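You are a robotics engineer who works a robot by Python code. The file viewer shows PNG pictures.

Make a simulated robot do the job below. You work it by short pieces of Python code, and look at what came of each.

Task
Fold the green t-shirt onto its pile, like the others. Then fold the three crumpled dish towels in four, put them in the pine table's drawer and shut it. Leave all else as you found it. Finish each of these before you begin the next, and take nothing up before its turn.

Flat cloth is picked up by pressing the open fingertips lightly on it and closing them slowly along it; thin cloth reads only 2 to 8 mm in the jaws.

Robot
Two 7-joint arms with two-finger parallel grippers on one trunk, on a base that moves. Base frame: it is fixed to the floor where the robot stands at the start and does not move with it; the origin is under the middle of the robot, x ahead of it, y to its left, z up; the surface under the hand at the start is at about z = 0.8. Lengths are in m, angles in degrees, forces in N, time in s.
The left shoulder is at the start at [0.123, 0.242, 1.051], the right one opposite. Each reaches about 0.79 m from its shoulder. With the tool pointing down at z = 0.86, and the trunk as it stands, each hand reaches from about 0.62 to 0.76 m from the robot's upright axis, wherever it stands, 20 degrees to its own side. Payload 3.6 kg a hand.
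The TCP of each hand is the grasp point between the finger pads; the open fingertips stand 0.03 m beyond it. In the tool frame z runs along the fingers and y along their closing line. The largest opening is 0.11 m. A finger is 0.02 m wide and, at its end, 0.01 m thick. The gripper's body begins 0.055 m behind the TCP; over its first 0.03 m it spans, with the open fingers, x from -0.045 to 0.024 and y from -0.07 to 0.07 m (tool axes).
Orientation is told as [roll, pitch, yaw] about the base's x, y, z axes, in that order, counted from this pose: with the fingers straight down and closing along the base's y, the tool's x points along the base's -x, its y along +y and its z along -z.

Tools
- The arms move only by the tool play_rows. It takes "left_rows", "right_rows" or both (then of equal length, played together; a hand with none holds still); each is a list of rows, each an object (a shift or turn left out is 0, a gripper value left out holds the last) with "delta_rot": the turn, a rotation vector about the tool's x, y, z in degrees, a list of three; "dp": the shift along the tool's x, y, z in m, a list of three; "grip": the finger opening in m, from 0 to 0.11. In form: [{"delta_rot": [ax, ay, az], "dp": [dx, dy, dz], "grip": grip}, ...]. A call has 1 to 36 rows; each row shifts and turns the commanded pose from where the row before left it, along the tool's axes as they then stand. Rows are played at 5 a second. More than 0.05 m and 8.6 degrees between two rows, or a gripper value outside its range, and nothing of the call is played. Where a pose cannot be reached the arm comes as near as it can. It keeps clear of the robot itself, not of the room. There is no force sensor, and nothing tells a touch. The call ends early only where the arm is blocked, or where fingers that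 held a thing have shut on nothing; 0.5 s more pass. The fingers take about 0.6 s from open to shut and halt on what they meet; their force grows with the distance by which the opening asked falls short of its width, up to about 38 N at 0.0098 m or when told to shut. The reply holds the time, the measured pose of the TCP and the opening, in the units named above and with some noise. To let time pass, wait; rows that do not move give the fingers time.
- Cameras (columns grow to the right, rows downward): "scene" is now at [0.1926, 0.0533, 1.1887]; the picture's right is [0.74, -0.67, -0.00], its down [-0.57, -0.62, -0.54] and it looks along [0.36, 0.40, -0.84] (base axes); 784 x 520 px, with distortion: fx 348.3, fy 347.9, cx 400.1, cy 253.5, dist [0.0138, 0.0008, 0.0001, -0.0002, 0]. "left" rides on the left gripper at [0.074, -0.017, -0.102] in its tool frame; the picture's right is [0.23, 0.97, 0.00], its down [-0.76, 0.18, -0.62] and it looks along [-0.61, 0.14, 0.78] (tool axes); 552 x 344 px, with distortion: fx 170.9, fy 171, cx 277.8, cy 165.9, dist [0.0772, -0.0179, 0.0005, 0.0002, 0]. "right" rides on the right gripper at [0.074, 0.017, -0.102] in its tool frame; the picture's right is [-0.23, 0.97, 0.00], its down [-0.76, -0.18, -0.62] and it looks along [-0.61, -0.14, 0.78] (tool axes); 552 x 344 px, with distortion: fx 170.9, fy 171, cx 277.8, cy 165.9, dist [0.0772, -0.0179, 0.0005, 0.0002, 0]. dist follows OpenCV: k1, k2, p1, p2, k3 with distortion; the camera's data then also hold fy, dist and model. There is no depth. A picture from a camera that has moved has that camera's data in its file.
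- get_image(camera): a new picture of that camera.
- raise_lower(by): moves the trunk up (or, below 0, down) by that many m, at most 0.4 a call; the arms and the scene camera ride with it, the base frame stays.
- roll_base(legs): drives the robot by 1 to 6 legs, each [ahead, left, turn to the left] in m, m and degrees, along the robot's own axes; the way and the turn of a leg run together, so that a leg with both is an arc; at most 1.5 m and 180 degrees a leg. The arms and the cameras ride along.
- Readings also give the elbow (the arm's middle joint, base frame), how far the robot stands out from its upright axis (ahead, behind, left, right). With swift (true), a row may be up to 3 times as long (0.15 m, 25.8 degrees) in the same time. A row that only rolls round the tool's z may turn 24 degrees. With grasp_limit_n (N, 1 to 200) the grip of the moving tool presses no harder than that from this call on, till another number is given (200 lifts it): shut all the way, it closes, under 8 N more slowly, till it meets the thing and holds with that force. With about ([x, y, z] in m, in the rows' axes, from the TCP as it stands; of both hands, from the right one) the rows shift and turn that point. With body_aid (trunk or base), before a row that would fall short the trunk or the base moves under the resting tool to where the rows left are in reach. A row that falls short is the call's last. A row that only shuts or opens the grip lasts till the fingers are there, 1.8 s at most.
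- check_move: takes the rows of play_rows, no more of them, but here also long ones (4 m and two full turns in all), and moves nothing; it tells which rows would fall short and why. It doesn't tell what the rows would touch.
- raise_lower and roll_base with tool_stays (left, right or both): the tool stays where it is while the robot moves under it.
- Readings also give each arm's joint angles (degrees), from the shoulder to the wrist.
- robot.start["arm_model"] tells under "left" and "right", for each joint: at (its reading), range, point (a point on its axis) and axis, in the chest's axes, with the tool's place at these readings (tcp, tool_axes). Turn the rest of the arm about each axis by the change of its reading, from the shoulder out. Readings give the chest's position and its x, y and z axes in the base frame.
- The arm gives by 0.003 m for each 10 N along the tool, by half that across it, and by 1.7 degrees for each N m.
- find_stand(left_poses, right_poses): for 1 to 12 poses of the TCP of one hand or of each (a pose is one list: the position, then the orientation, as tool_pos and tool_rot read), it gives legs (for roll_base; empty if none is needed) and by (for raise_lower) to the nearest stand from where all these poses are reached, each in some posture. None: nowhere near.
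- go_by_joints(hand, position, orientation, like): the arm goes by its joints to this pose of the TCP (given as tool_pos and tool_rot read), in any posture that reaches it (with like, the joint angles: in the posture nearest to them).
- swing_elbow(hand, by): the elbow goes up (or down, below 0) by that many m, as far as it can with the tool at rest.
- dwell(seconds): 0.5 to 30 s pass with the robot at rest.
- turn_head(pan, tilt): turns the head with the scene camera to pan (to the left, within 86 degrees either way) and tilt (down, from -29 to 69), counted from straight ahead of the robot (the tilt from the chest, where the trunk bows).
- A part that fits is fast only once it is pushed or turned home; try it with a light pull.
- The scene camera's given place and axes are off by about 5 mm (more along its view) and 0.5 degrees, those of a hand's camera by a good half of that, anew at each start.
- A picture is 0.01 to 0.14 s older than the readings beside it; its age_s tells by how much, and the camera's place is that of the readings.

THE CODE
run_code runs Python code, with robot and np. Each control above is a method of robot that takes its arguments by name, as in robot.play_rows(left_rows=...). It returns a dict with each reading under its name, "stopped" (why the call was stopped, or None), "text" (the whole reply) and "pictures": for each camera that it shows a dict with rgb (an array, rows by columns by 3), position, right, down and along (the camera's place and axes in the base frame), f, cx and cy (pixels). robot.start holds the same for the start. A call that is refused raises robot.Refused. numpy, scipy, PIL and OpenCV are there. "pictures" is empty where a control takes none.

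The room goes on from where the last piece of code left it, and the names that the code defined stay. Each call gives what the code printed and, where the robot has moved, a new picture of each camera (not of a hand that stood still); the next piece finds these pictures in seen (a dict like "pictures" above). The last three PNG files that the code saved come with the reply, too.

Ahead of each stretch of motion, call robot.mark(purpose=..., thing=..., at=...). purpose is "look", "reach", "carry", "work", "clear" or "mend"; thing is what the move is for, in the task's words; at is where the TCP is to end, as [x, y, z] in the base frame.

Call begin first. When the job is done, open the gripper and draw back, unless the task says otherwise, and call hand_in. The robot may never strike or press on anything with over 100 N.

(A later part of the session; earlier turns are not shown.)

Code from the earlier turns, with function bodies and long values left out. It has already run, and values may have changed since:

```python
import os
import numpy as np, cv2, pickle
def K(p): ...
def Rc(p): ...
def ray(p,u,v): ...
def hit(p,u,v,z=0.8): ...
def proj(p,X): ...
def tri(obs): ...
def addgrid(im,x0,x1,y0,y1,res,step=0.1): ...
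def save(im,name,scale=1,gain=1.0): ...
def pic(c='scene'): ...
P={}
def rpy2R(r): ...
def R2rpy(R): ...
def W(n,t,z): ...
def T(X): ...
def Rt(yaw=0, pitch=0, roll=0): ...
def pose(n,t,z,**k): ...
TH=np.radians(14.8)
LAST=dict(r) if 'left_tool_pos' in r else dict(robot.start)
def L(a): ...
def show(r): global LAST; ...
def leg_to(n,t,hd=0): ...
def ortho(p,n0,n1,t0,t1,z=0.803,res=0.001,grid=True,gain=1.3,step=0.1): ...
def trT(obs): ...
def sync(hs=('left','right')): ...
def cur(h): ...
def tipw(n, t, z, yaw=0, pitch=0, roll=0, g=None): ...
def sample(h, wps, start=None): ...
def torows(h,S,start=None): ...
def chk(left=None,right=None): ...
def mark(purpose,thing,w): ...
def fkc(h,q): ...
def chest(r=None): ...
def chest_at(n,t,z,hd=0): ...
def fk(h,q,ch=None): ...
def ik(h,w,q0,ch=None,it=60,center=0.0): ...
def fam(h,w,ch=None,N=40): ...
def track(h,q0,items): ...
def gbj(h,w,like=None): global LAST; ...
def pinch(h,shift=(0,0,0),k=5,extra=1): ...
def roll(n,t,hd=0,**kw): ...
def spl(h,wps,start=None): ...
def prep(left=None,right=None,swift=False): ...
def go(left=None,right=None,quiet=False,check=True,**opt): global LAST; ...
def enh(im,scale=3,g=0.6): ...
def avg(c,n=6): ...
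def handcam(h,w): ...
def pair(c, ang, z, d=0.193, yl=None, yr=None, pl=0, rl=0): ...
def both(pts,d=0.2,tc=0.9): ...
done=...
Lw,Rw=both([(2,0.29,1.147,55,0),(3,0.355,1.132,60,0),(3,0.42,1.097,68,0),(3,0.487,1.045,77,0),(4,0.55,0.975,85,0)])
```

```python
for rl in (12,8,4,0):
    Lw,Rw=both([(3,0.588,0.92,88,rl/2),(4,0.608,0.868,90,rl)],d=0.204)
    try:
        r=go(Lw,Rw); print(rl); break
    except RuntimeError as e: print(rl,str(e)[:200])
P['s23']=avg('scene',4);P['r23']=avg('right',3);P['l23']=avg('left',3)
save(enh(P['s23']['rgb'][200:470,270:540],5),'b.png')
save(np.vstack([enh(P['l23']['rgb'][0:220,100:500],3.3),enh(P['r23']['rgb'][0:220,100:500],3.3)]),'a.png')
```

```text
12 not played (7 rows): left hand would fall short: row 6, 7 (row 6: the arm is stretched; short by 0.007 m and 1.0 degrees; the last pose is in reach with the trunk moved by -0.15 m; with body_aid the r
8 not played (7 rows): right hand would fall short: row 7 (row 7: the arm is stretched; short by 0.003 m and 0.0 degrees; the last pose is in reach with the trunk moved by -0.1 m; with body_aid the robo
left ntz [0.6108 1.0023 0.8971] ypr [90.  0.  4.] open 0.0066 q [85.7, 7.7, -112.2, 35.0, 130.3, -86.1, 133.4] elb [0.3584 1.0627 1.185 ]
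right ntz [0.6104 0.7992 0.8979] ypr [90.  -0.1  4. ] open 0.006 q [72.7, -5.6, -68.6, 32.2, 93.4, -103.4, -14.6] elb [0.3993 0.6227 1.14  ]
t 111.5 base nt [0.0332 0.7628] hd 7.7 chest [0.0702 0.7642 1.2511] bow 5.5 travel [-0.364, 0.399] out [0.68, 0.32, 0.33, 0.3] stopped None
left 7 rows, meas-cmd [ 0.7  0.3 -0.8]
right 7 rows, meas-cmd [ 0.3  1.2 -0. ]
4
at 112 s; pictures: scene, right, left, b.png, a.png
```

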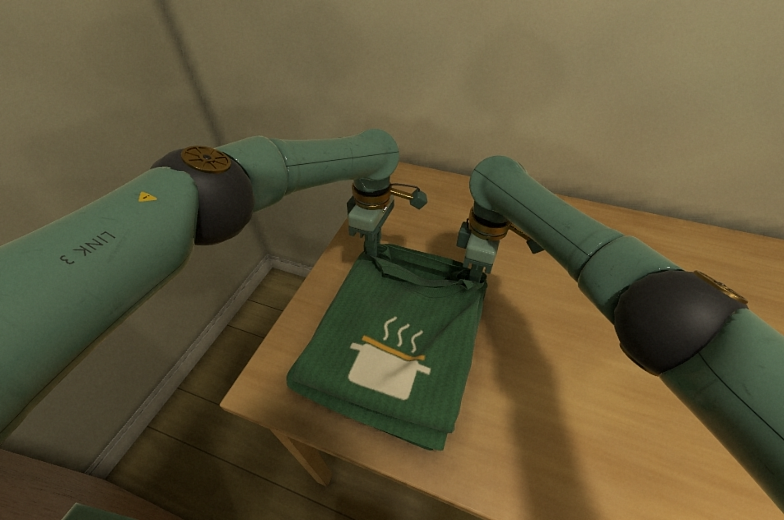

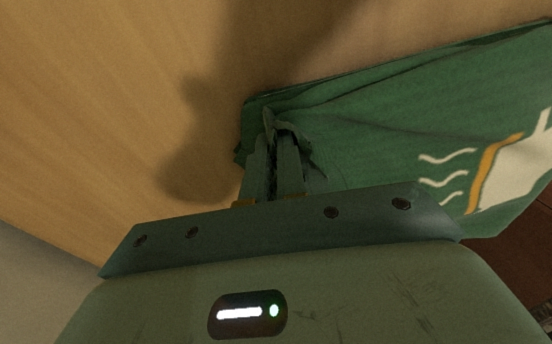

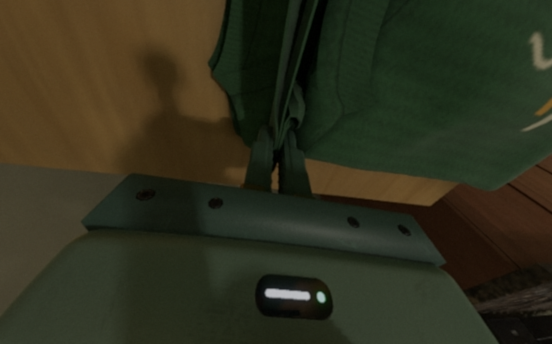

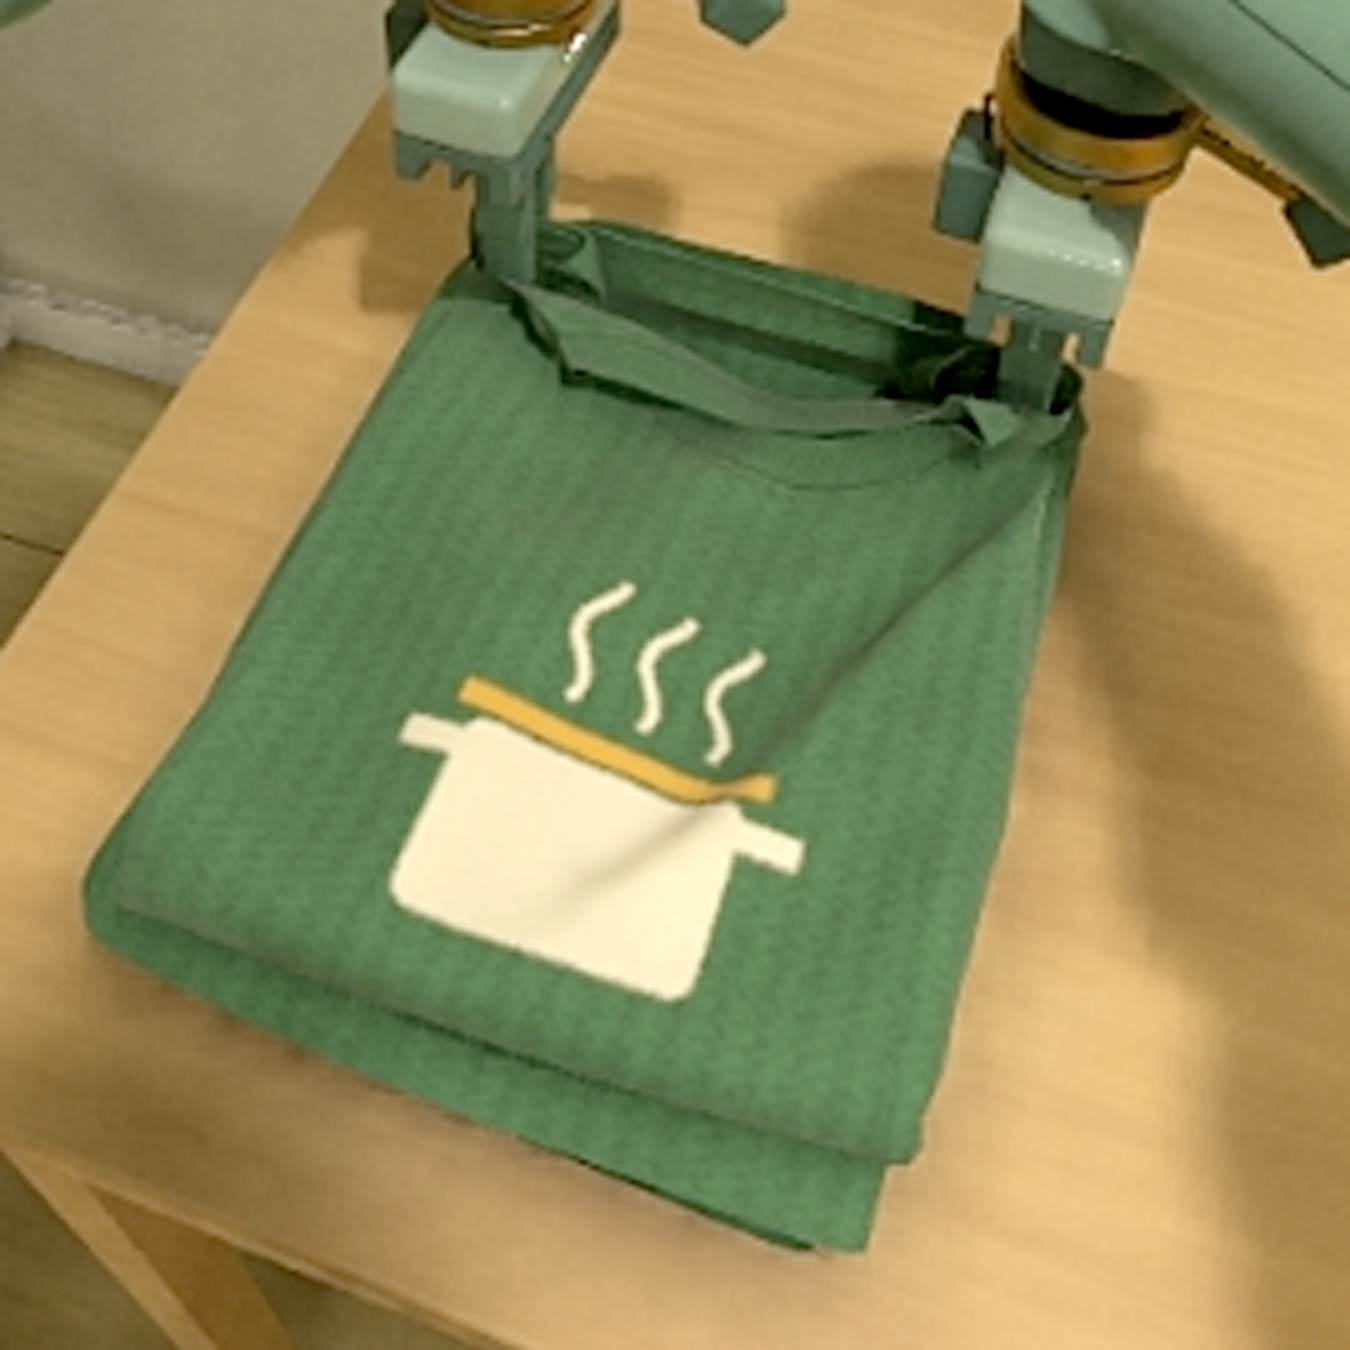

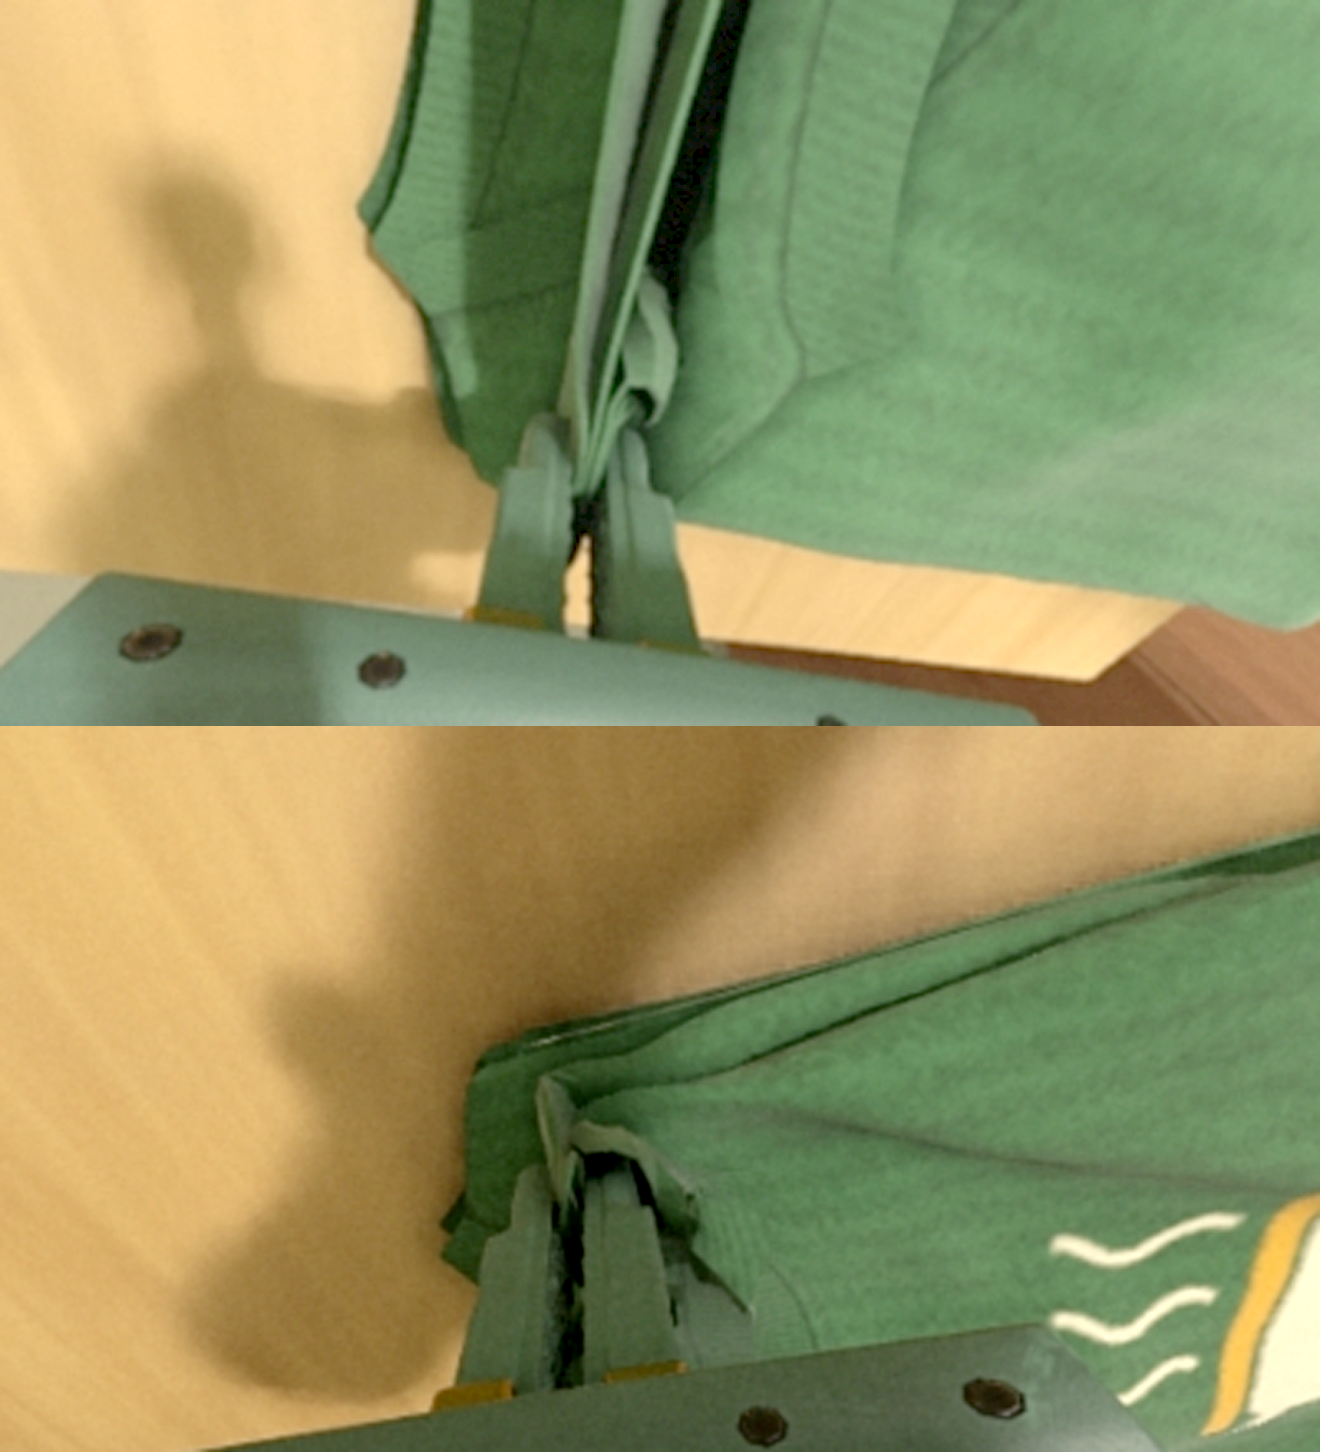

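```python
def b2(pts,d=0.204,tc=0.9):
    Lw=[(k,tipw(n,tc+d/2,z,90,0,rl,g)) for (k,n,z,rl,g) in pts];Rw=[(k,tipw(n,tc-d/2,z,90,0,rl,g)) for (k,n,z,rl,g) in pts];return Lw,Rw
Lw,Rw=b2([(3,0.618,0.866,-1,0.028),(3,0.652,0.868,-14,0.028),(3,0.655,0.905,-14,0.028),(4,0.59,0.94,-6,0.028)])
mark('clear','green t-shirt',tipw(0.59,0.9,0.94))
r=go(Lw,Rw)
P['s24']=avg('scene',4);P['r24']=avg('right',3);P['l24']=avg('left',3)
save(enh(P['s24']['rgb'][200:470,270:540],5),'b.png')
save(np.vstack([enh(P['l24']['rgb'][0:220,100:500],3.3),enh(P['r24']['rgb'][0:220,100:500],3.3)]),'a.png')
```

```text
left ntz [0.5873 1.0033 0.9701] ypr [89.9 -0.1 -6.3] open 0.0279 q [101.6, 23.4, -118.3, 73.2, 119.7, -73.1, 150.0] elb [0.337  1.146  1.2649]
right ntz [0.5864 0.7983 0.9698] ypr [90.3 -0.2 -6.5] open 0.0281 q [73.9, 8.1, -71.3, 69.7, 96.2, -114.3, 11.4] elb [0.4165 0.5509 1.141 ]
t 114.8 base nt [0.0331 0.7627] hd 7.7 chest [0.0703 0.7644 1.2495] bow 5.5 travel [-0.364, 0.399] out [0.63, 0.32, 0.42, 0.33] stopped None
left 13 rows, meas-cmd [0.4 1.3 0.3]
right 13 rows, meas-cmd [-0.5  0.3 -0. ]
at 115 s; pictures: scene, right, left, b.png, a.png
```

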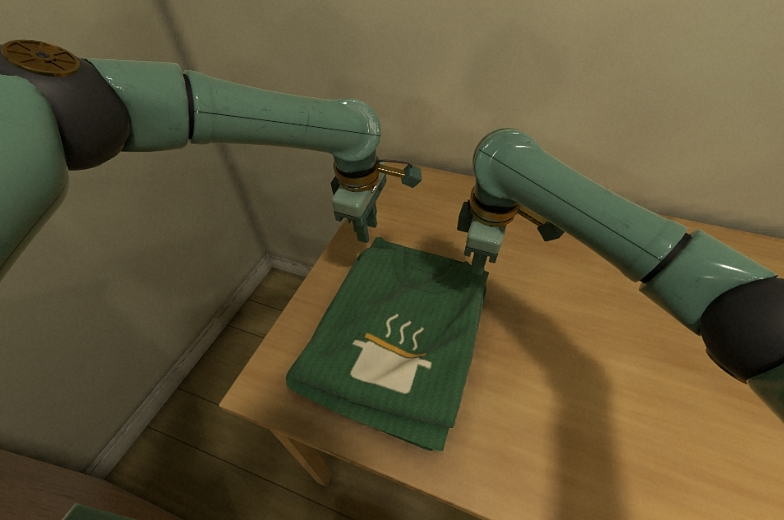

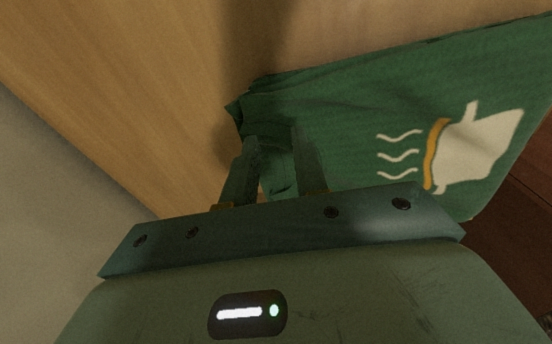

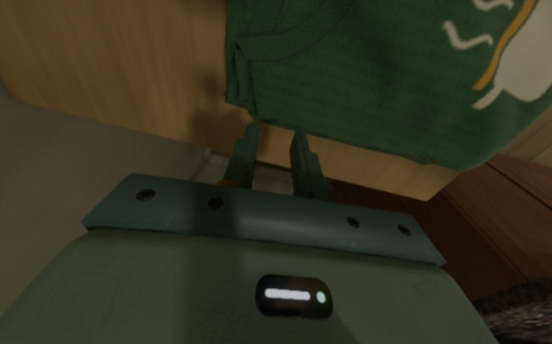

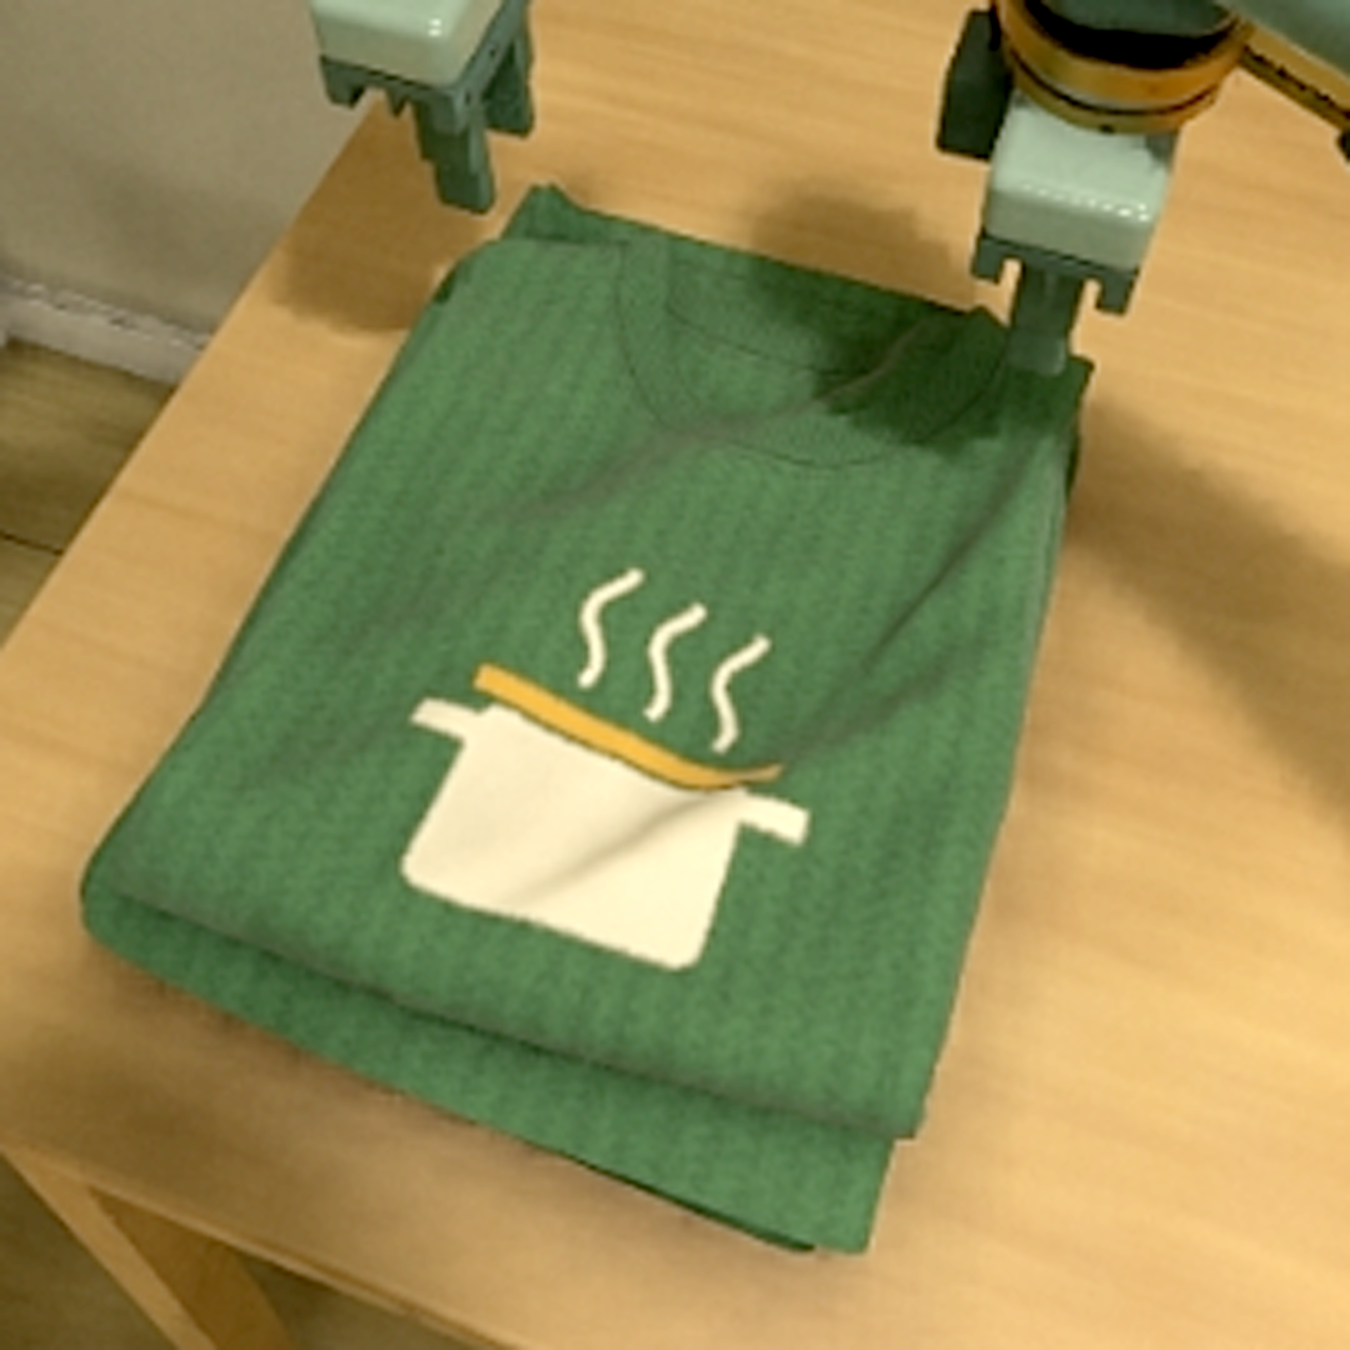

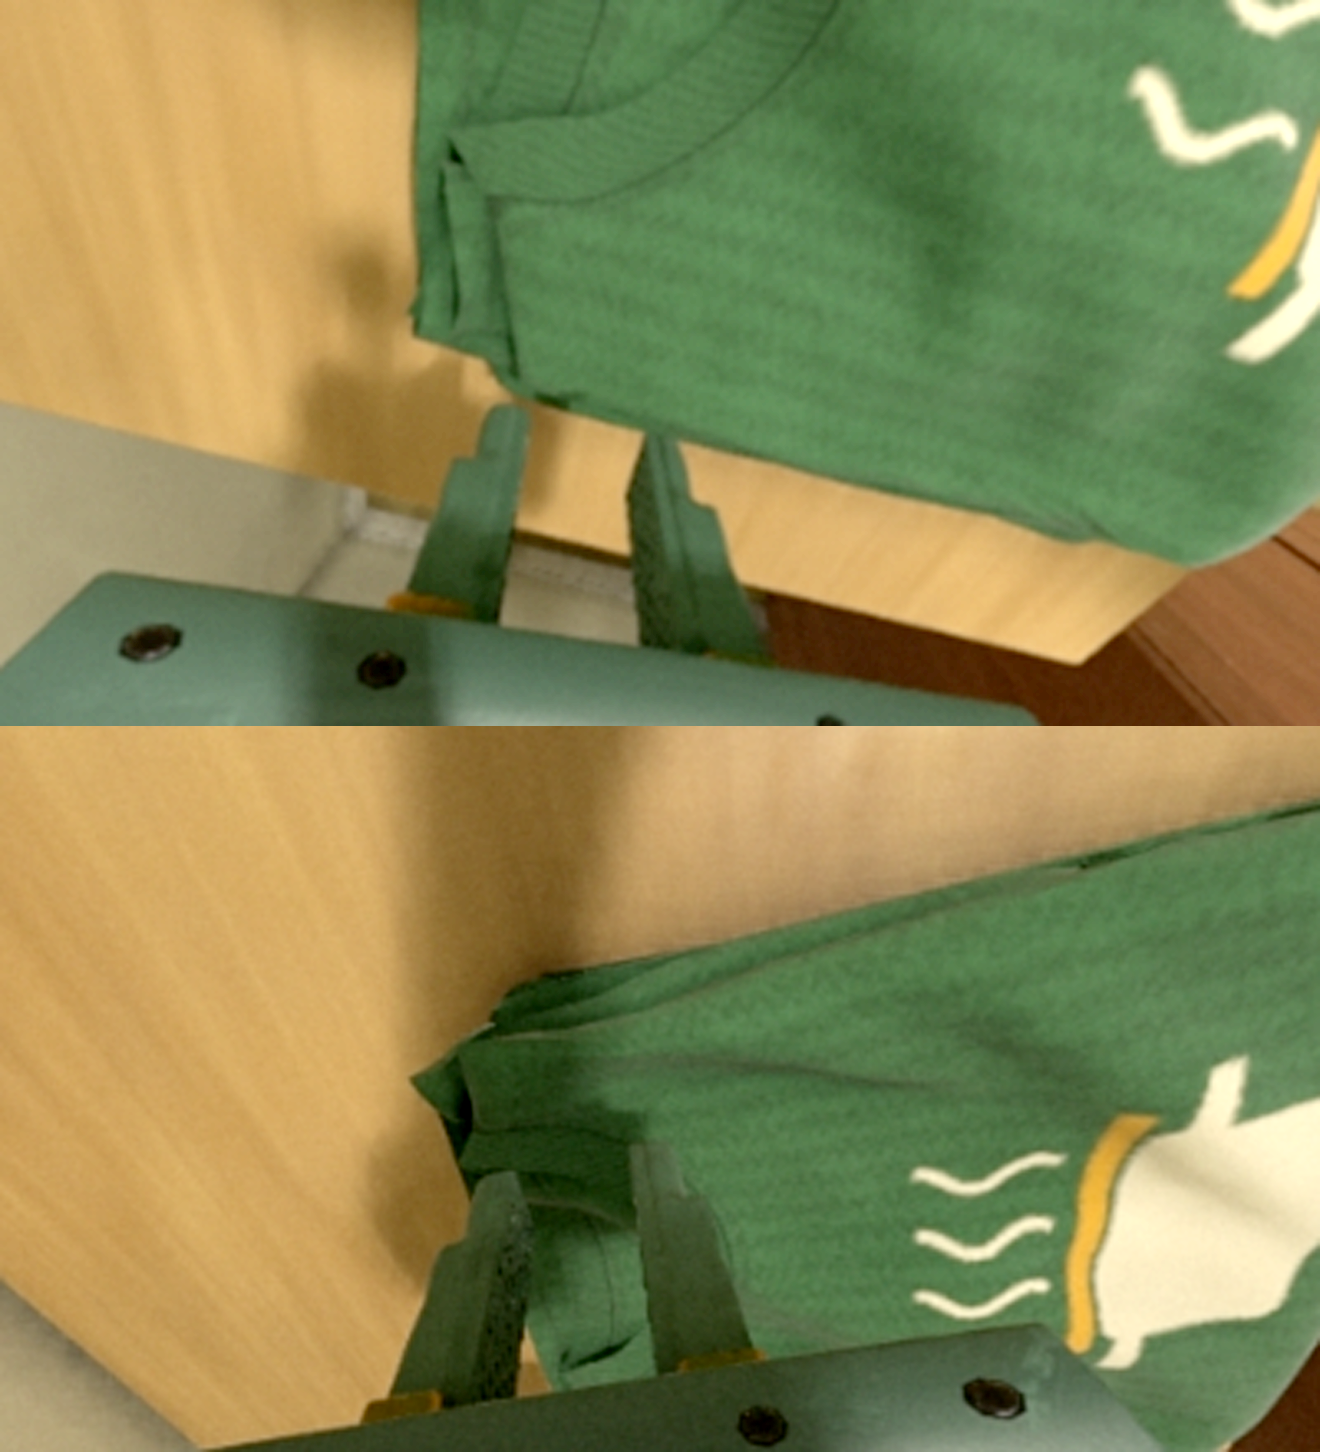

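```python
save(np.hstack([ortho(P['s24'],0.2,0.75,0.65,1.2,0.855,0.0007,gain=1.8,step=0.05),ortho(P['r24'],0.2,0.75,0.65,1.2,0.85,0.0007,gain=2,step=0.05)]),'a.png')
s=P['s24'];rr=P['r24'];l=P['l24']
trT([(s,270+805/5,200+825/5),(rr,100+1235/3.3,(1060-726)/3.3)])
trT([(s,270+680/5,200+968/5),(rr,524,110)])
trT([(s,270+478/5,200+678/5),(l,100+1240/3.3,295/3.3),(rr,100+1080/3.3,(1350-726)/3.3)])
trT([(s,270+545/5,200+188/5),(l,100+418/3.3,332/3.3)])
```

```text
[0.4075 0.8278 0.8728] [array([0.5, 0.5]), array([-0.8,  1.2])]
[0.3549 0.851  0.8644] [array([0.7, 0.7]), array([-1.2,  1.5])]
[0.4197 0.942  0.8776] [array([ 2.2, -0.1]), array([0. , 6.4]), array([-1.6, -1.7])]
[0.668  1.0217 0.8443] [array([0.9, 0.5]), array([-0.2,  1.9])]
at 115 s; pictures: a.png
```

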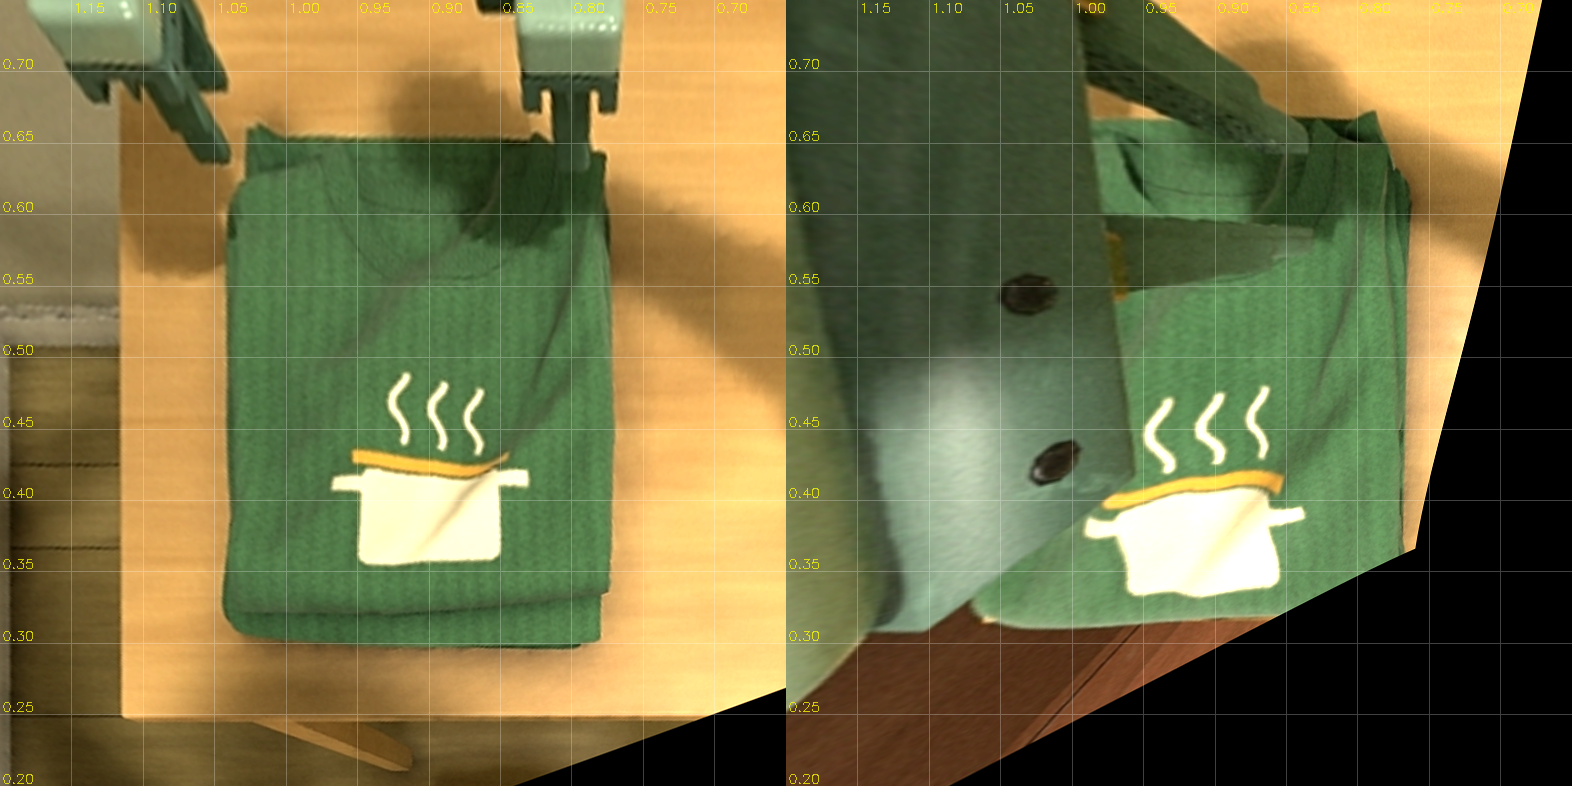

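```python
def rel(a,l,z,yaw=0,pitch=0,roll=0,g=None):
    b=LAST['robot x, y, heading']; o=T([b[0],b[1],0]); hd=b[2]-np.degrees(TH); c,s=np.cos(np.radians(hd)),np.sin(np.radians(hd))
    return tipw(o[0]+a*c-l*s,o[1]+a*s+l*c,z,yaw+hd,pitch,roll,g)
Lw=[(11,rel(0.42,0.34,1.0,0,0,0,0.04))];Rw=[(11,rel(0.42,-0.36,1.0,0,0,0,0.04))]
mark('clear','green t-shirt',Lw[-1][1])
r=go(Lw,Rw)
mark('reach','dish towels',tipw(0.42,-0.1,1.0))
r=roll(-0.01,-0.08,0)
r=robot.turn_head(pan=-12,tilt=52);LAST=r
P['s25']=avg('scene',6);P['r25']=avg('right',4);P['l25']=avg('left',4)
save(ortho(P['s25'],0.15,1.05,-0.8,0.3,0.815,0.0007,gain=1.5),'a.png')
```

```text
left ntz [0.4044 1.156  1.0286] ypr [ 7.7 -0.1 -0.1] open 0.041 q [110.1, 67.7, -113.2, 113.3, 119.8, -94.5, 72.7] elb [0.1598 1.3013 1.2739]
right ntz [0.4979 0.4631 1.0301] ypr [ 7.7 -0.   0. ] open 0.0401 q [77.7, 70.2, -73.9, 112.7, 120.6, -111.6, 78.0] elb [0.2878 0.2631 1.2162]
t 117.9 base nt [0.0332 0.7628] hd 7.7 chest [0.0704 0.7644 1.2502] bow 5.5 travel [-0.364, 0.399] out [0.47, 0.32, 0.59, 0.6] stopped None
left 11 rows, meas-cmd [ 0.6  0.1 -1.4]
right 11 rows, meas-cmd [0.3 0.8 0.1]
left ntz [0.4108 0.2628 1.029 ] ypr [-0.  -0.  -0.2] open 0.041 q [110.1, 67.8, -113.1, 113.2, 119.8, -94.4, 72.5] elb [0.1866 0.44   1.2741]
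right ntz [ 0.4086 -0.4366  1.0301] ypr [ 0. -0.  0.] open 0.0401 q [77.7, 70.2, -73.9, 112.7, 120.6, -111.7, 77.9] elb [ 0.173  -0.6062  1.2161]
t 123.5 base nt [-0.0076 -0.08  ] hd -0.0 chest [ 0.0261 -0.0799  1.2503] bow 5.6 travel [-0.364, 0.399] out [0.47, 0.32, 0.59, 0.6] stopped None
at 125 s; pictures: scene, right, left, a.png
```

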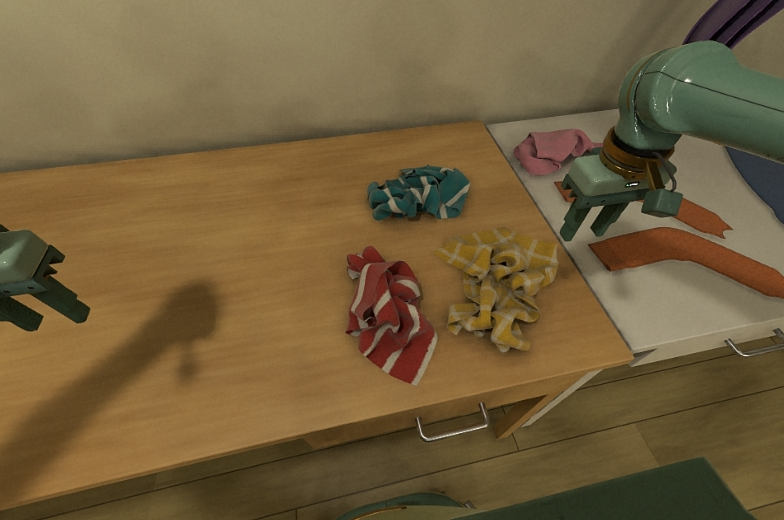

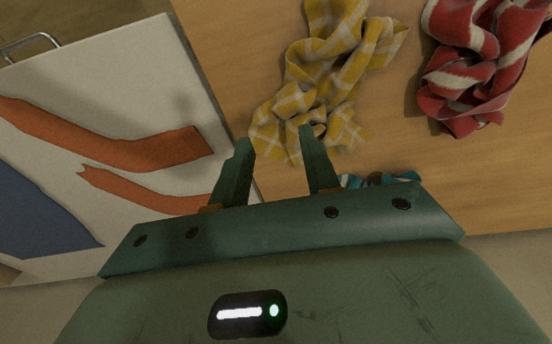

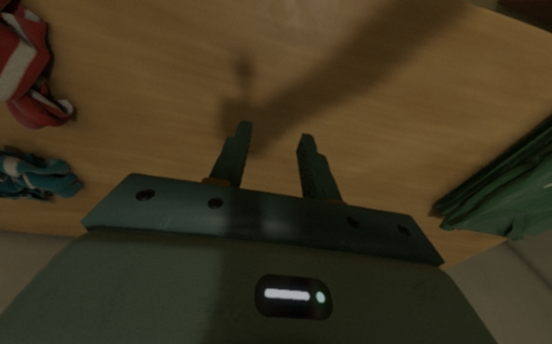

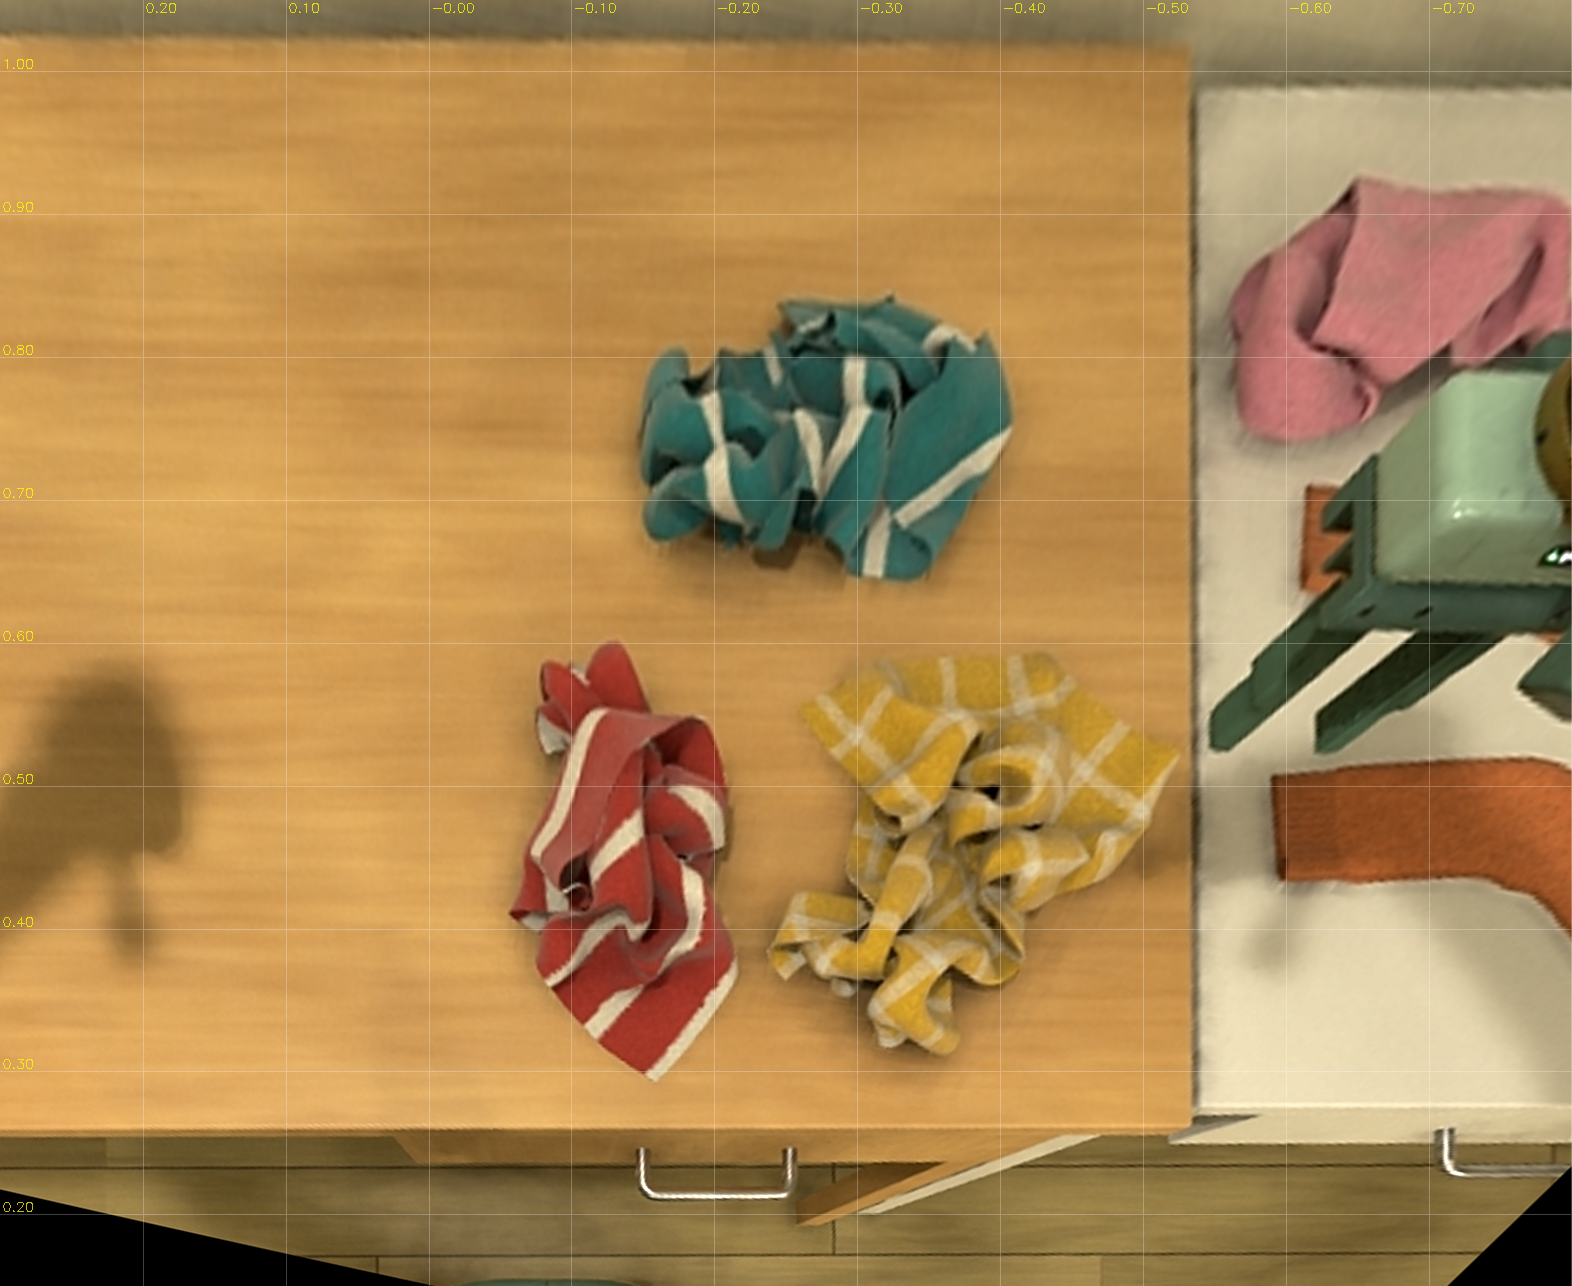

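```python
P['s25']=avg('scene',12);P['r25']=avg('right',12)
save(enh(P['s25']['rgb'][230:395,330:575],6.5,0.8),'a.png')
save(enh(P['r25']['rgb'][0:175,230:552],5,0.8),'b.png')
print(sorted(os.listdir('pics'))[-6:])
```

```text
['346_right.json', '346_right.png', '347_right.json', '347_right.png', '348_right.json', '348_right.png']
at 125 s; pictures: a.png, b.png
```

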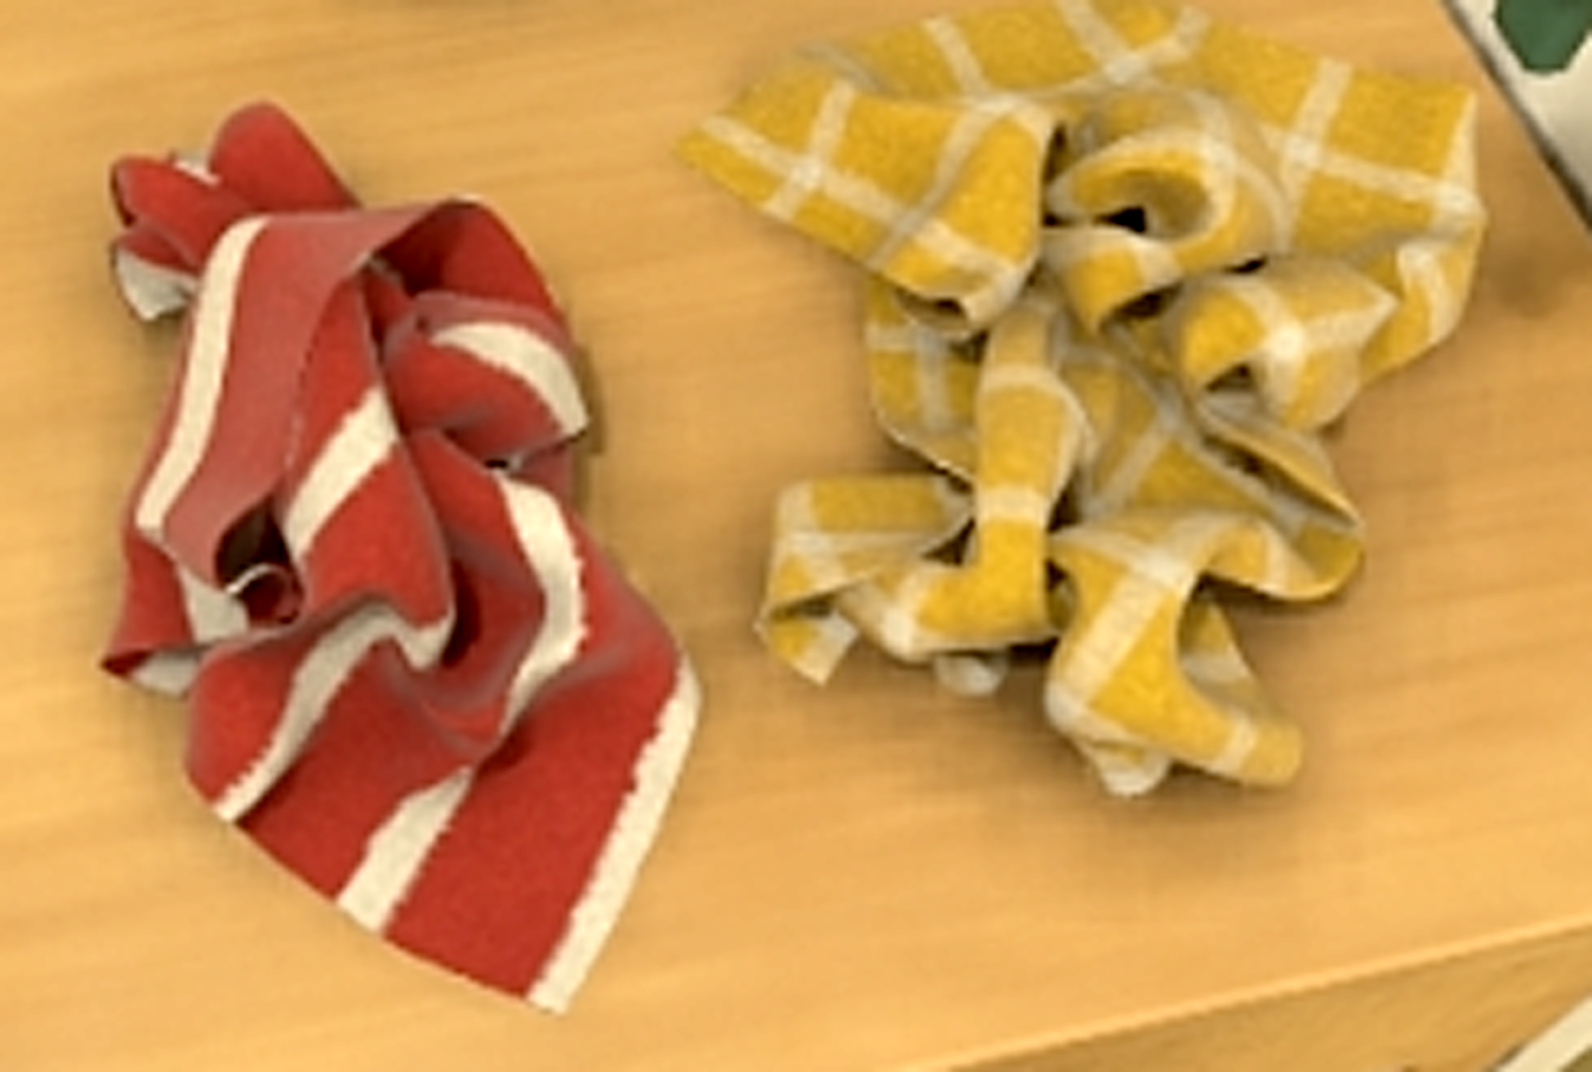

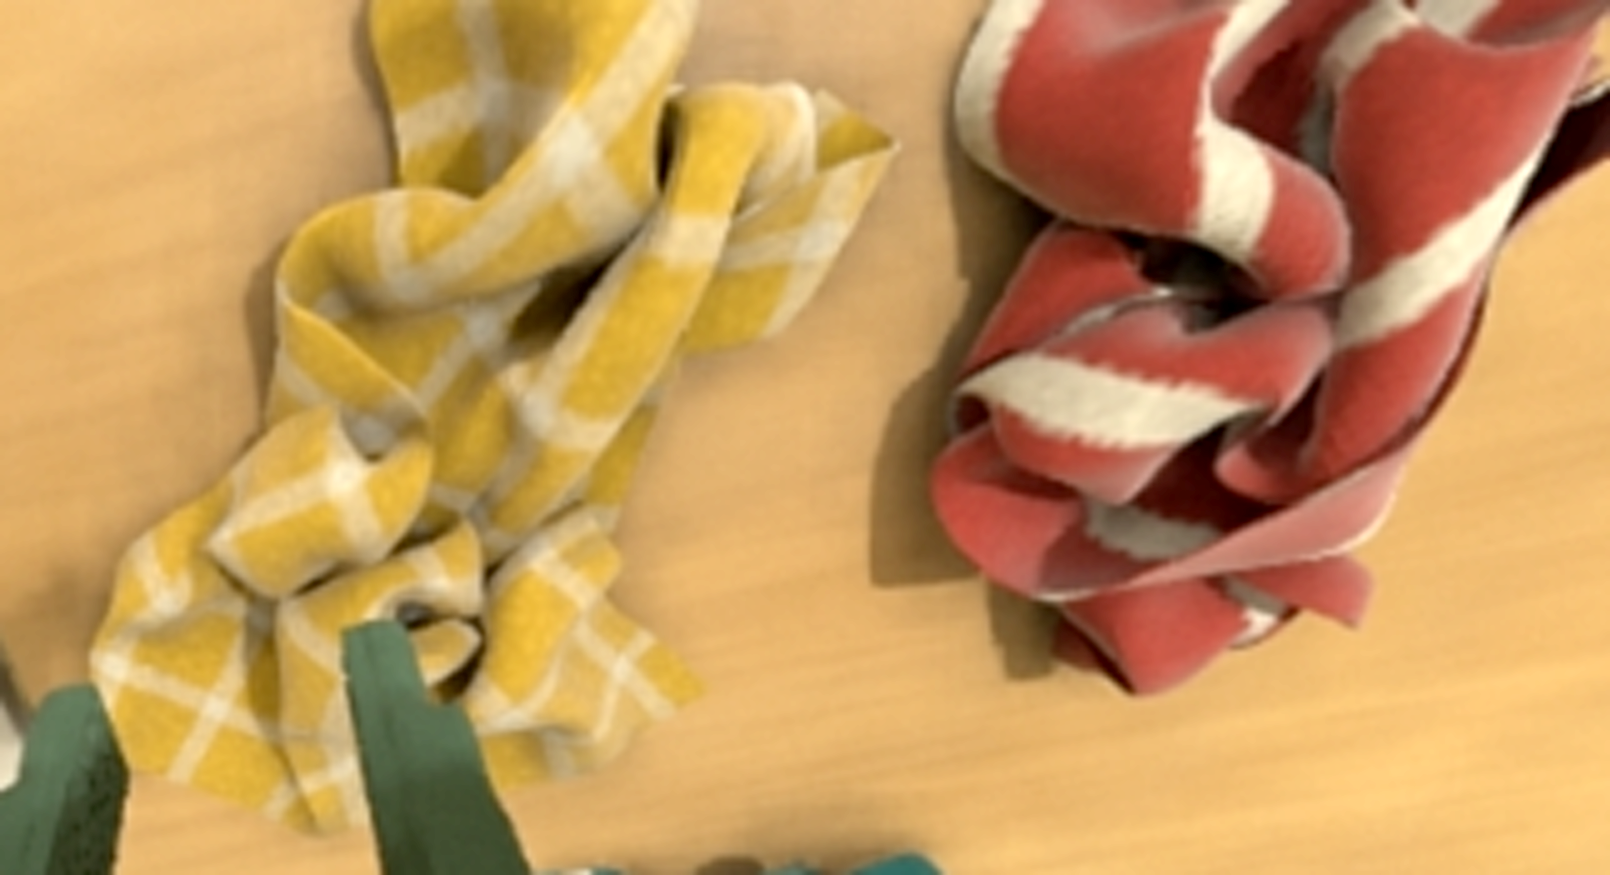

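```python
save(enh(P['r12']['rgb'][0:210,0:300],5,0.8),'a.png')
save(enh(P['s12']['rgb'][190:520,580:784],4.5,0.8),'b.png')
save(enh(P['r7']['rgb'][0:260,0:240],5,0.8),'c.png')
```

```text
at 125 s; pictures: a.png, b.png, c.png
```

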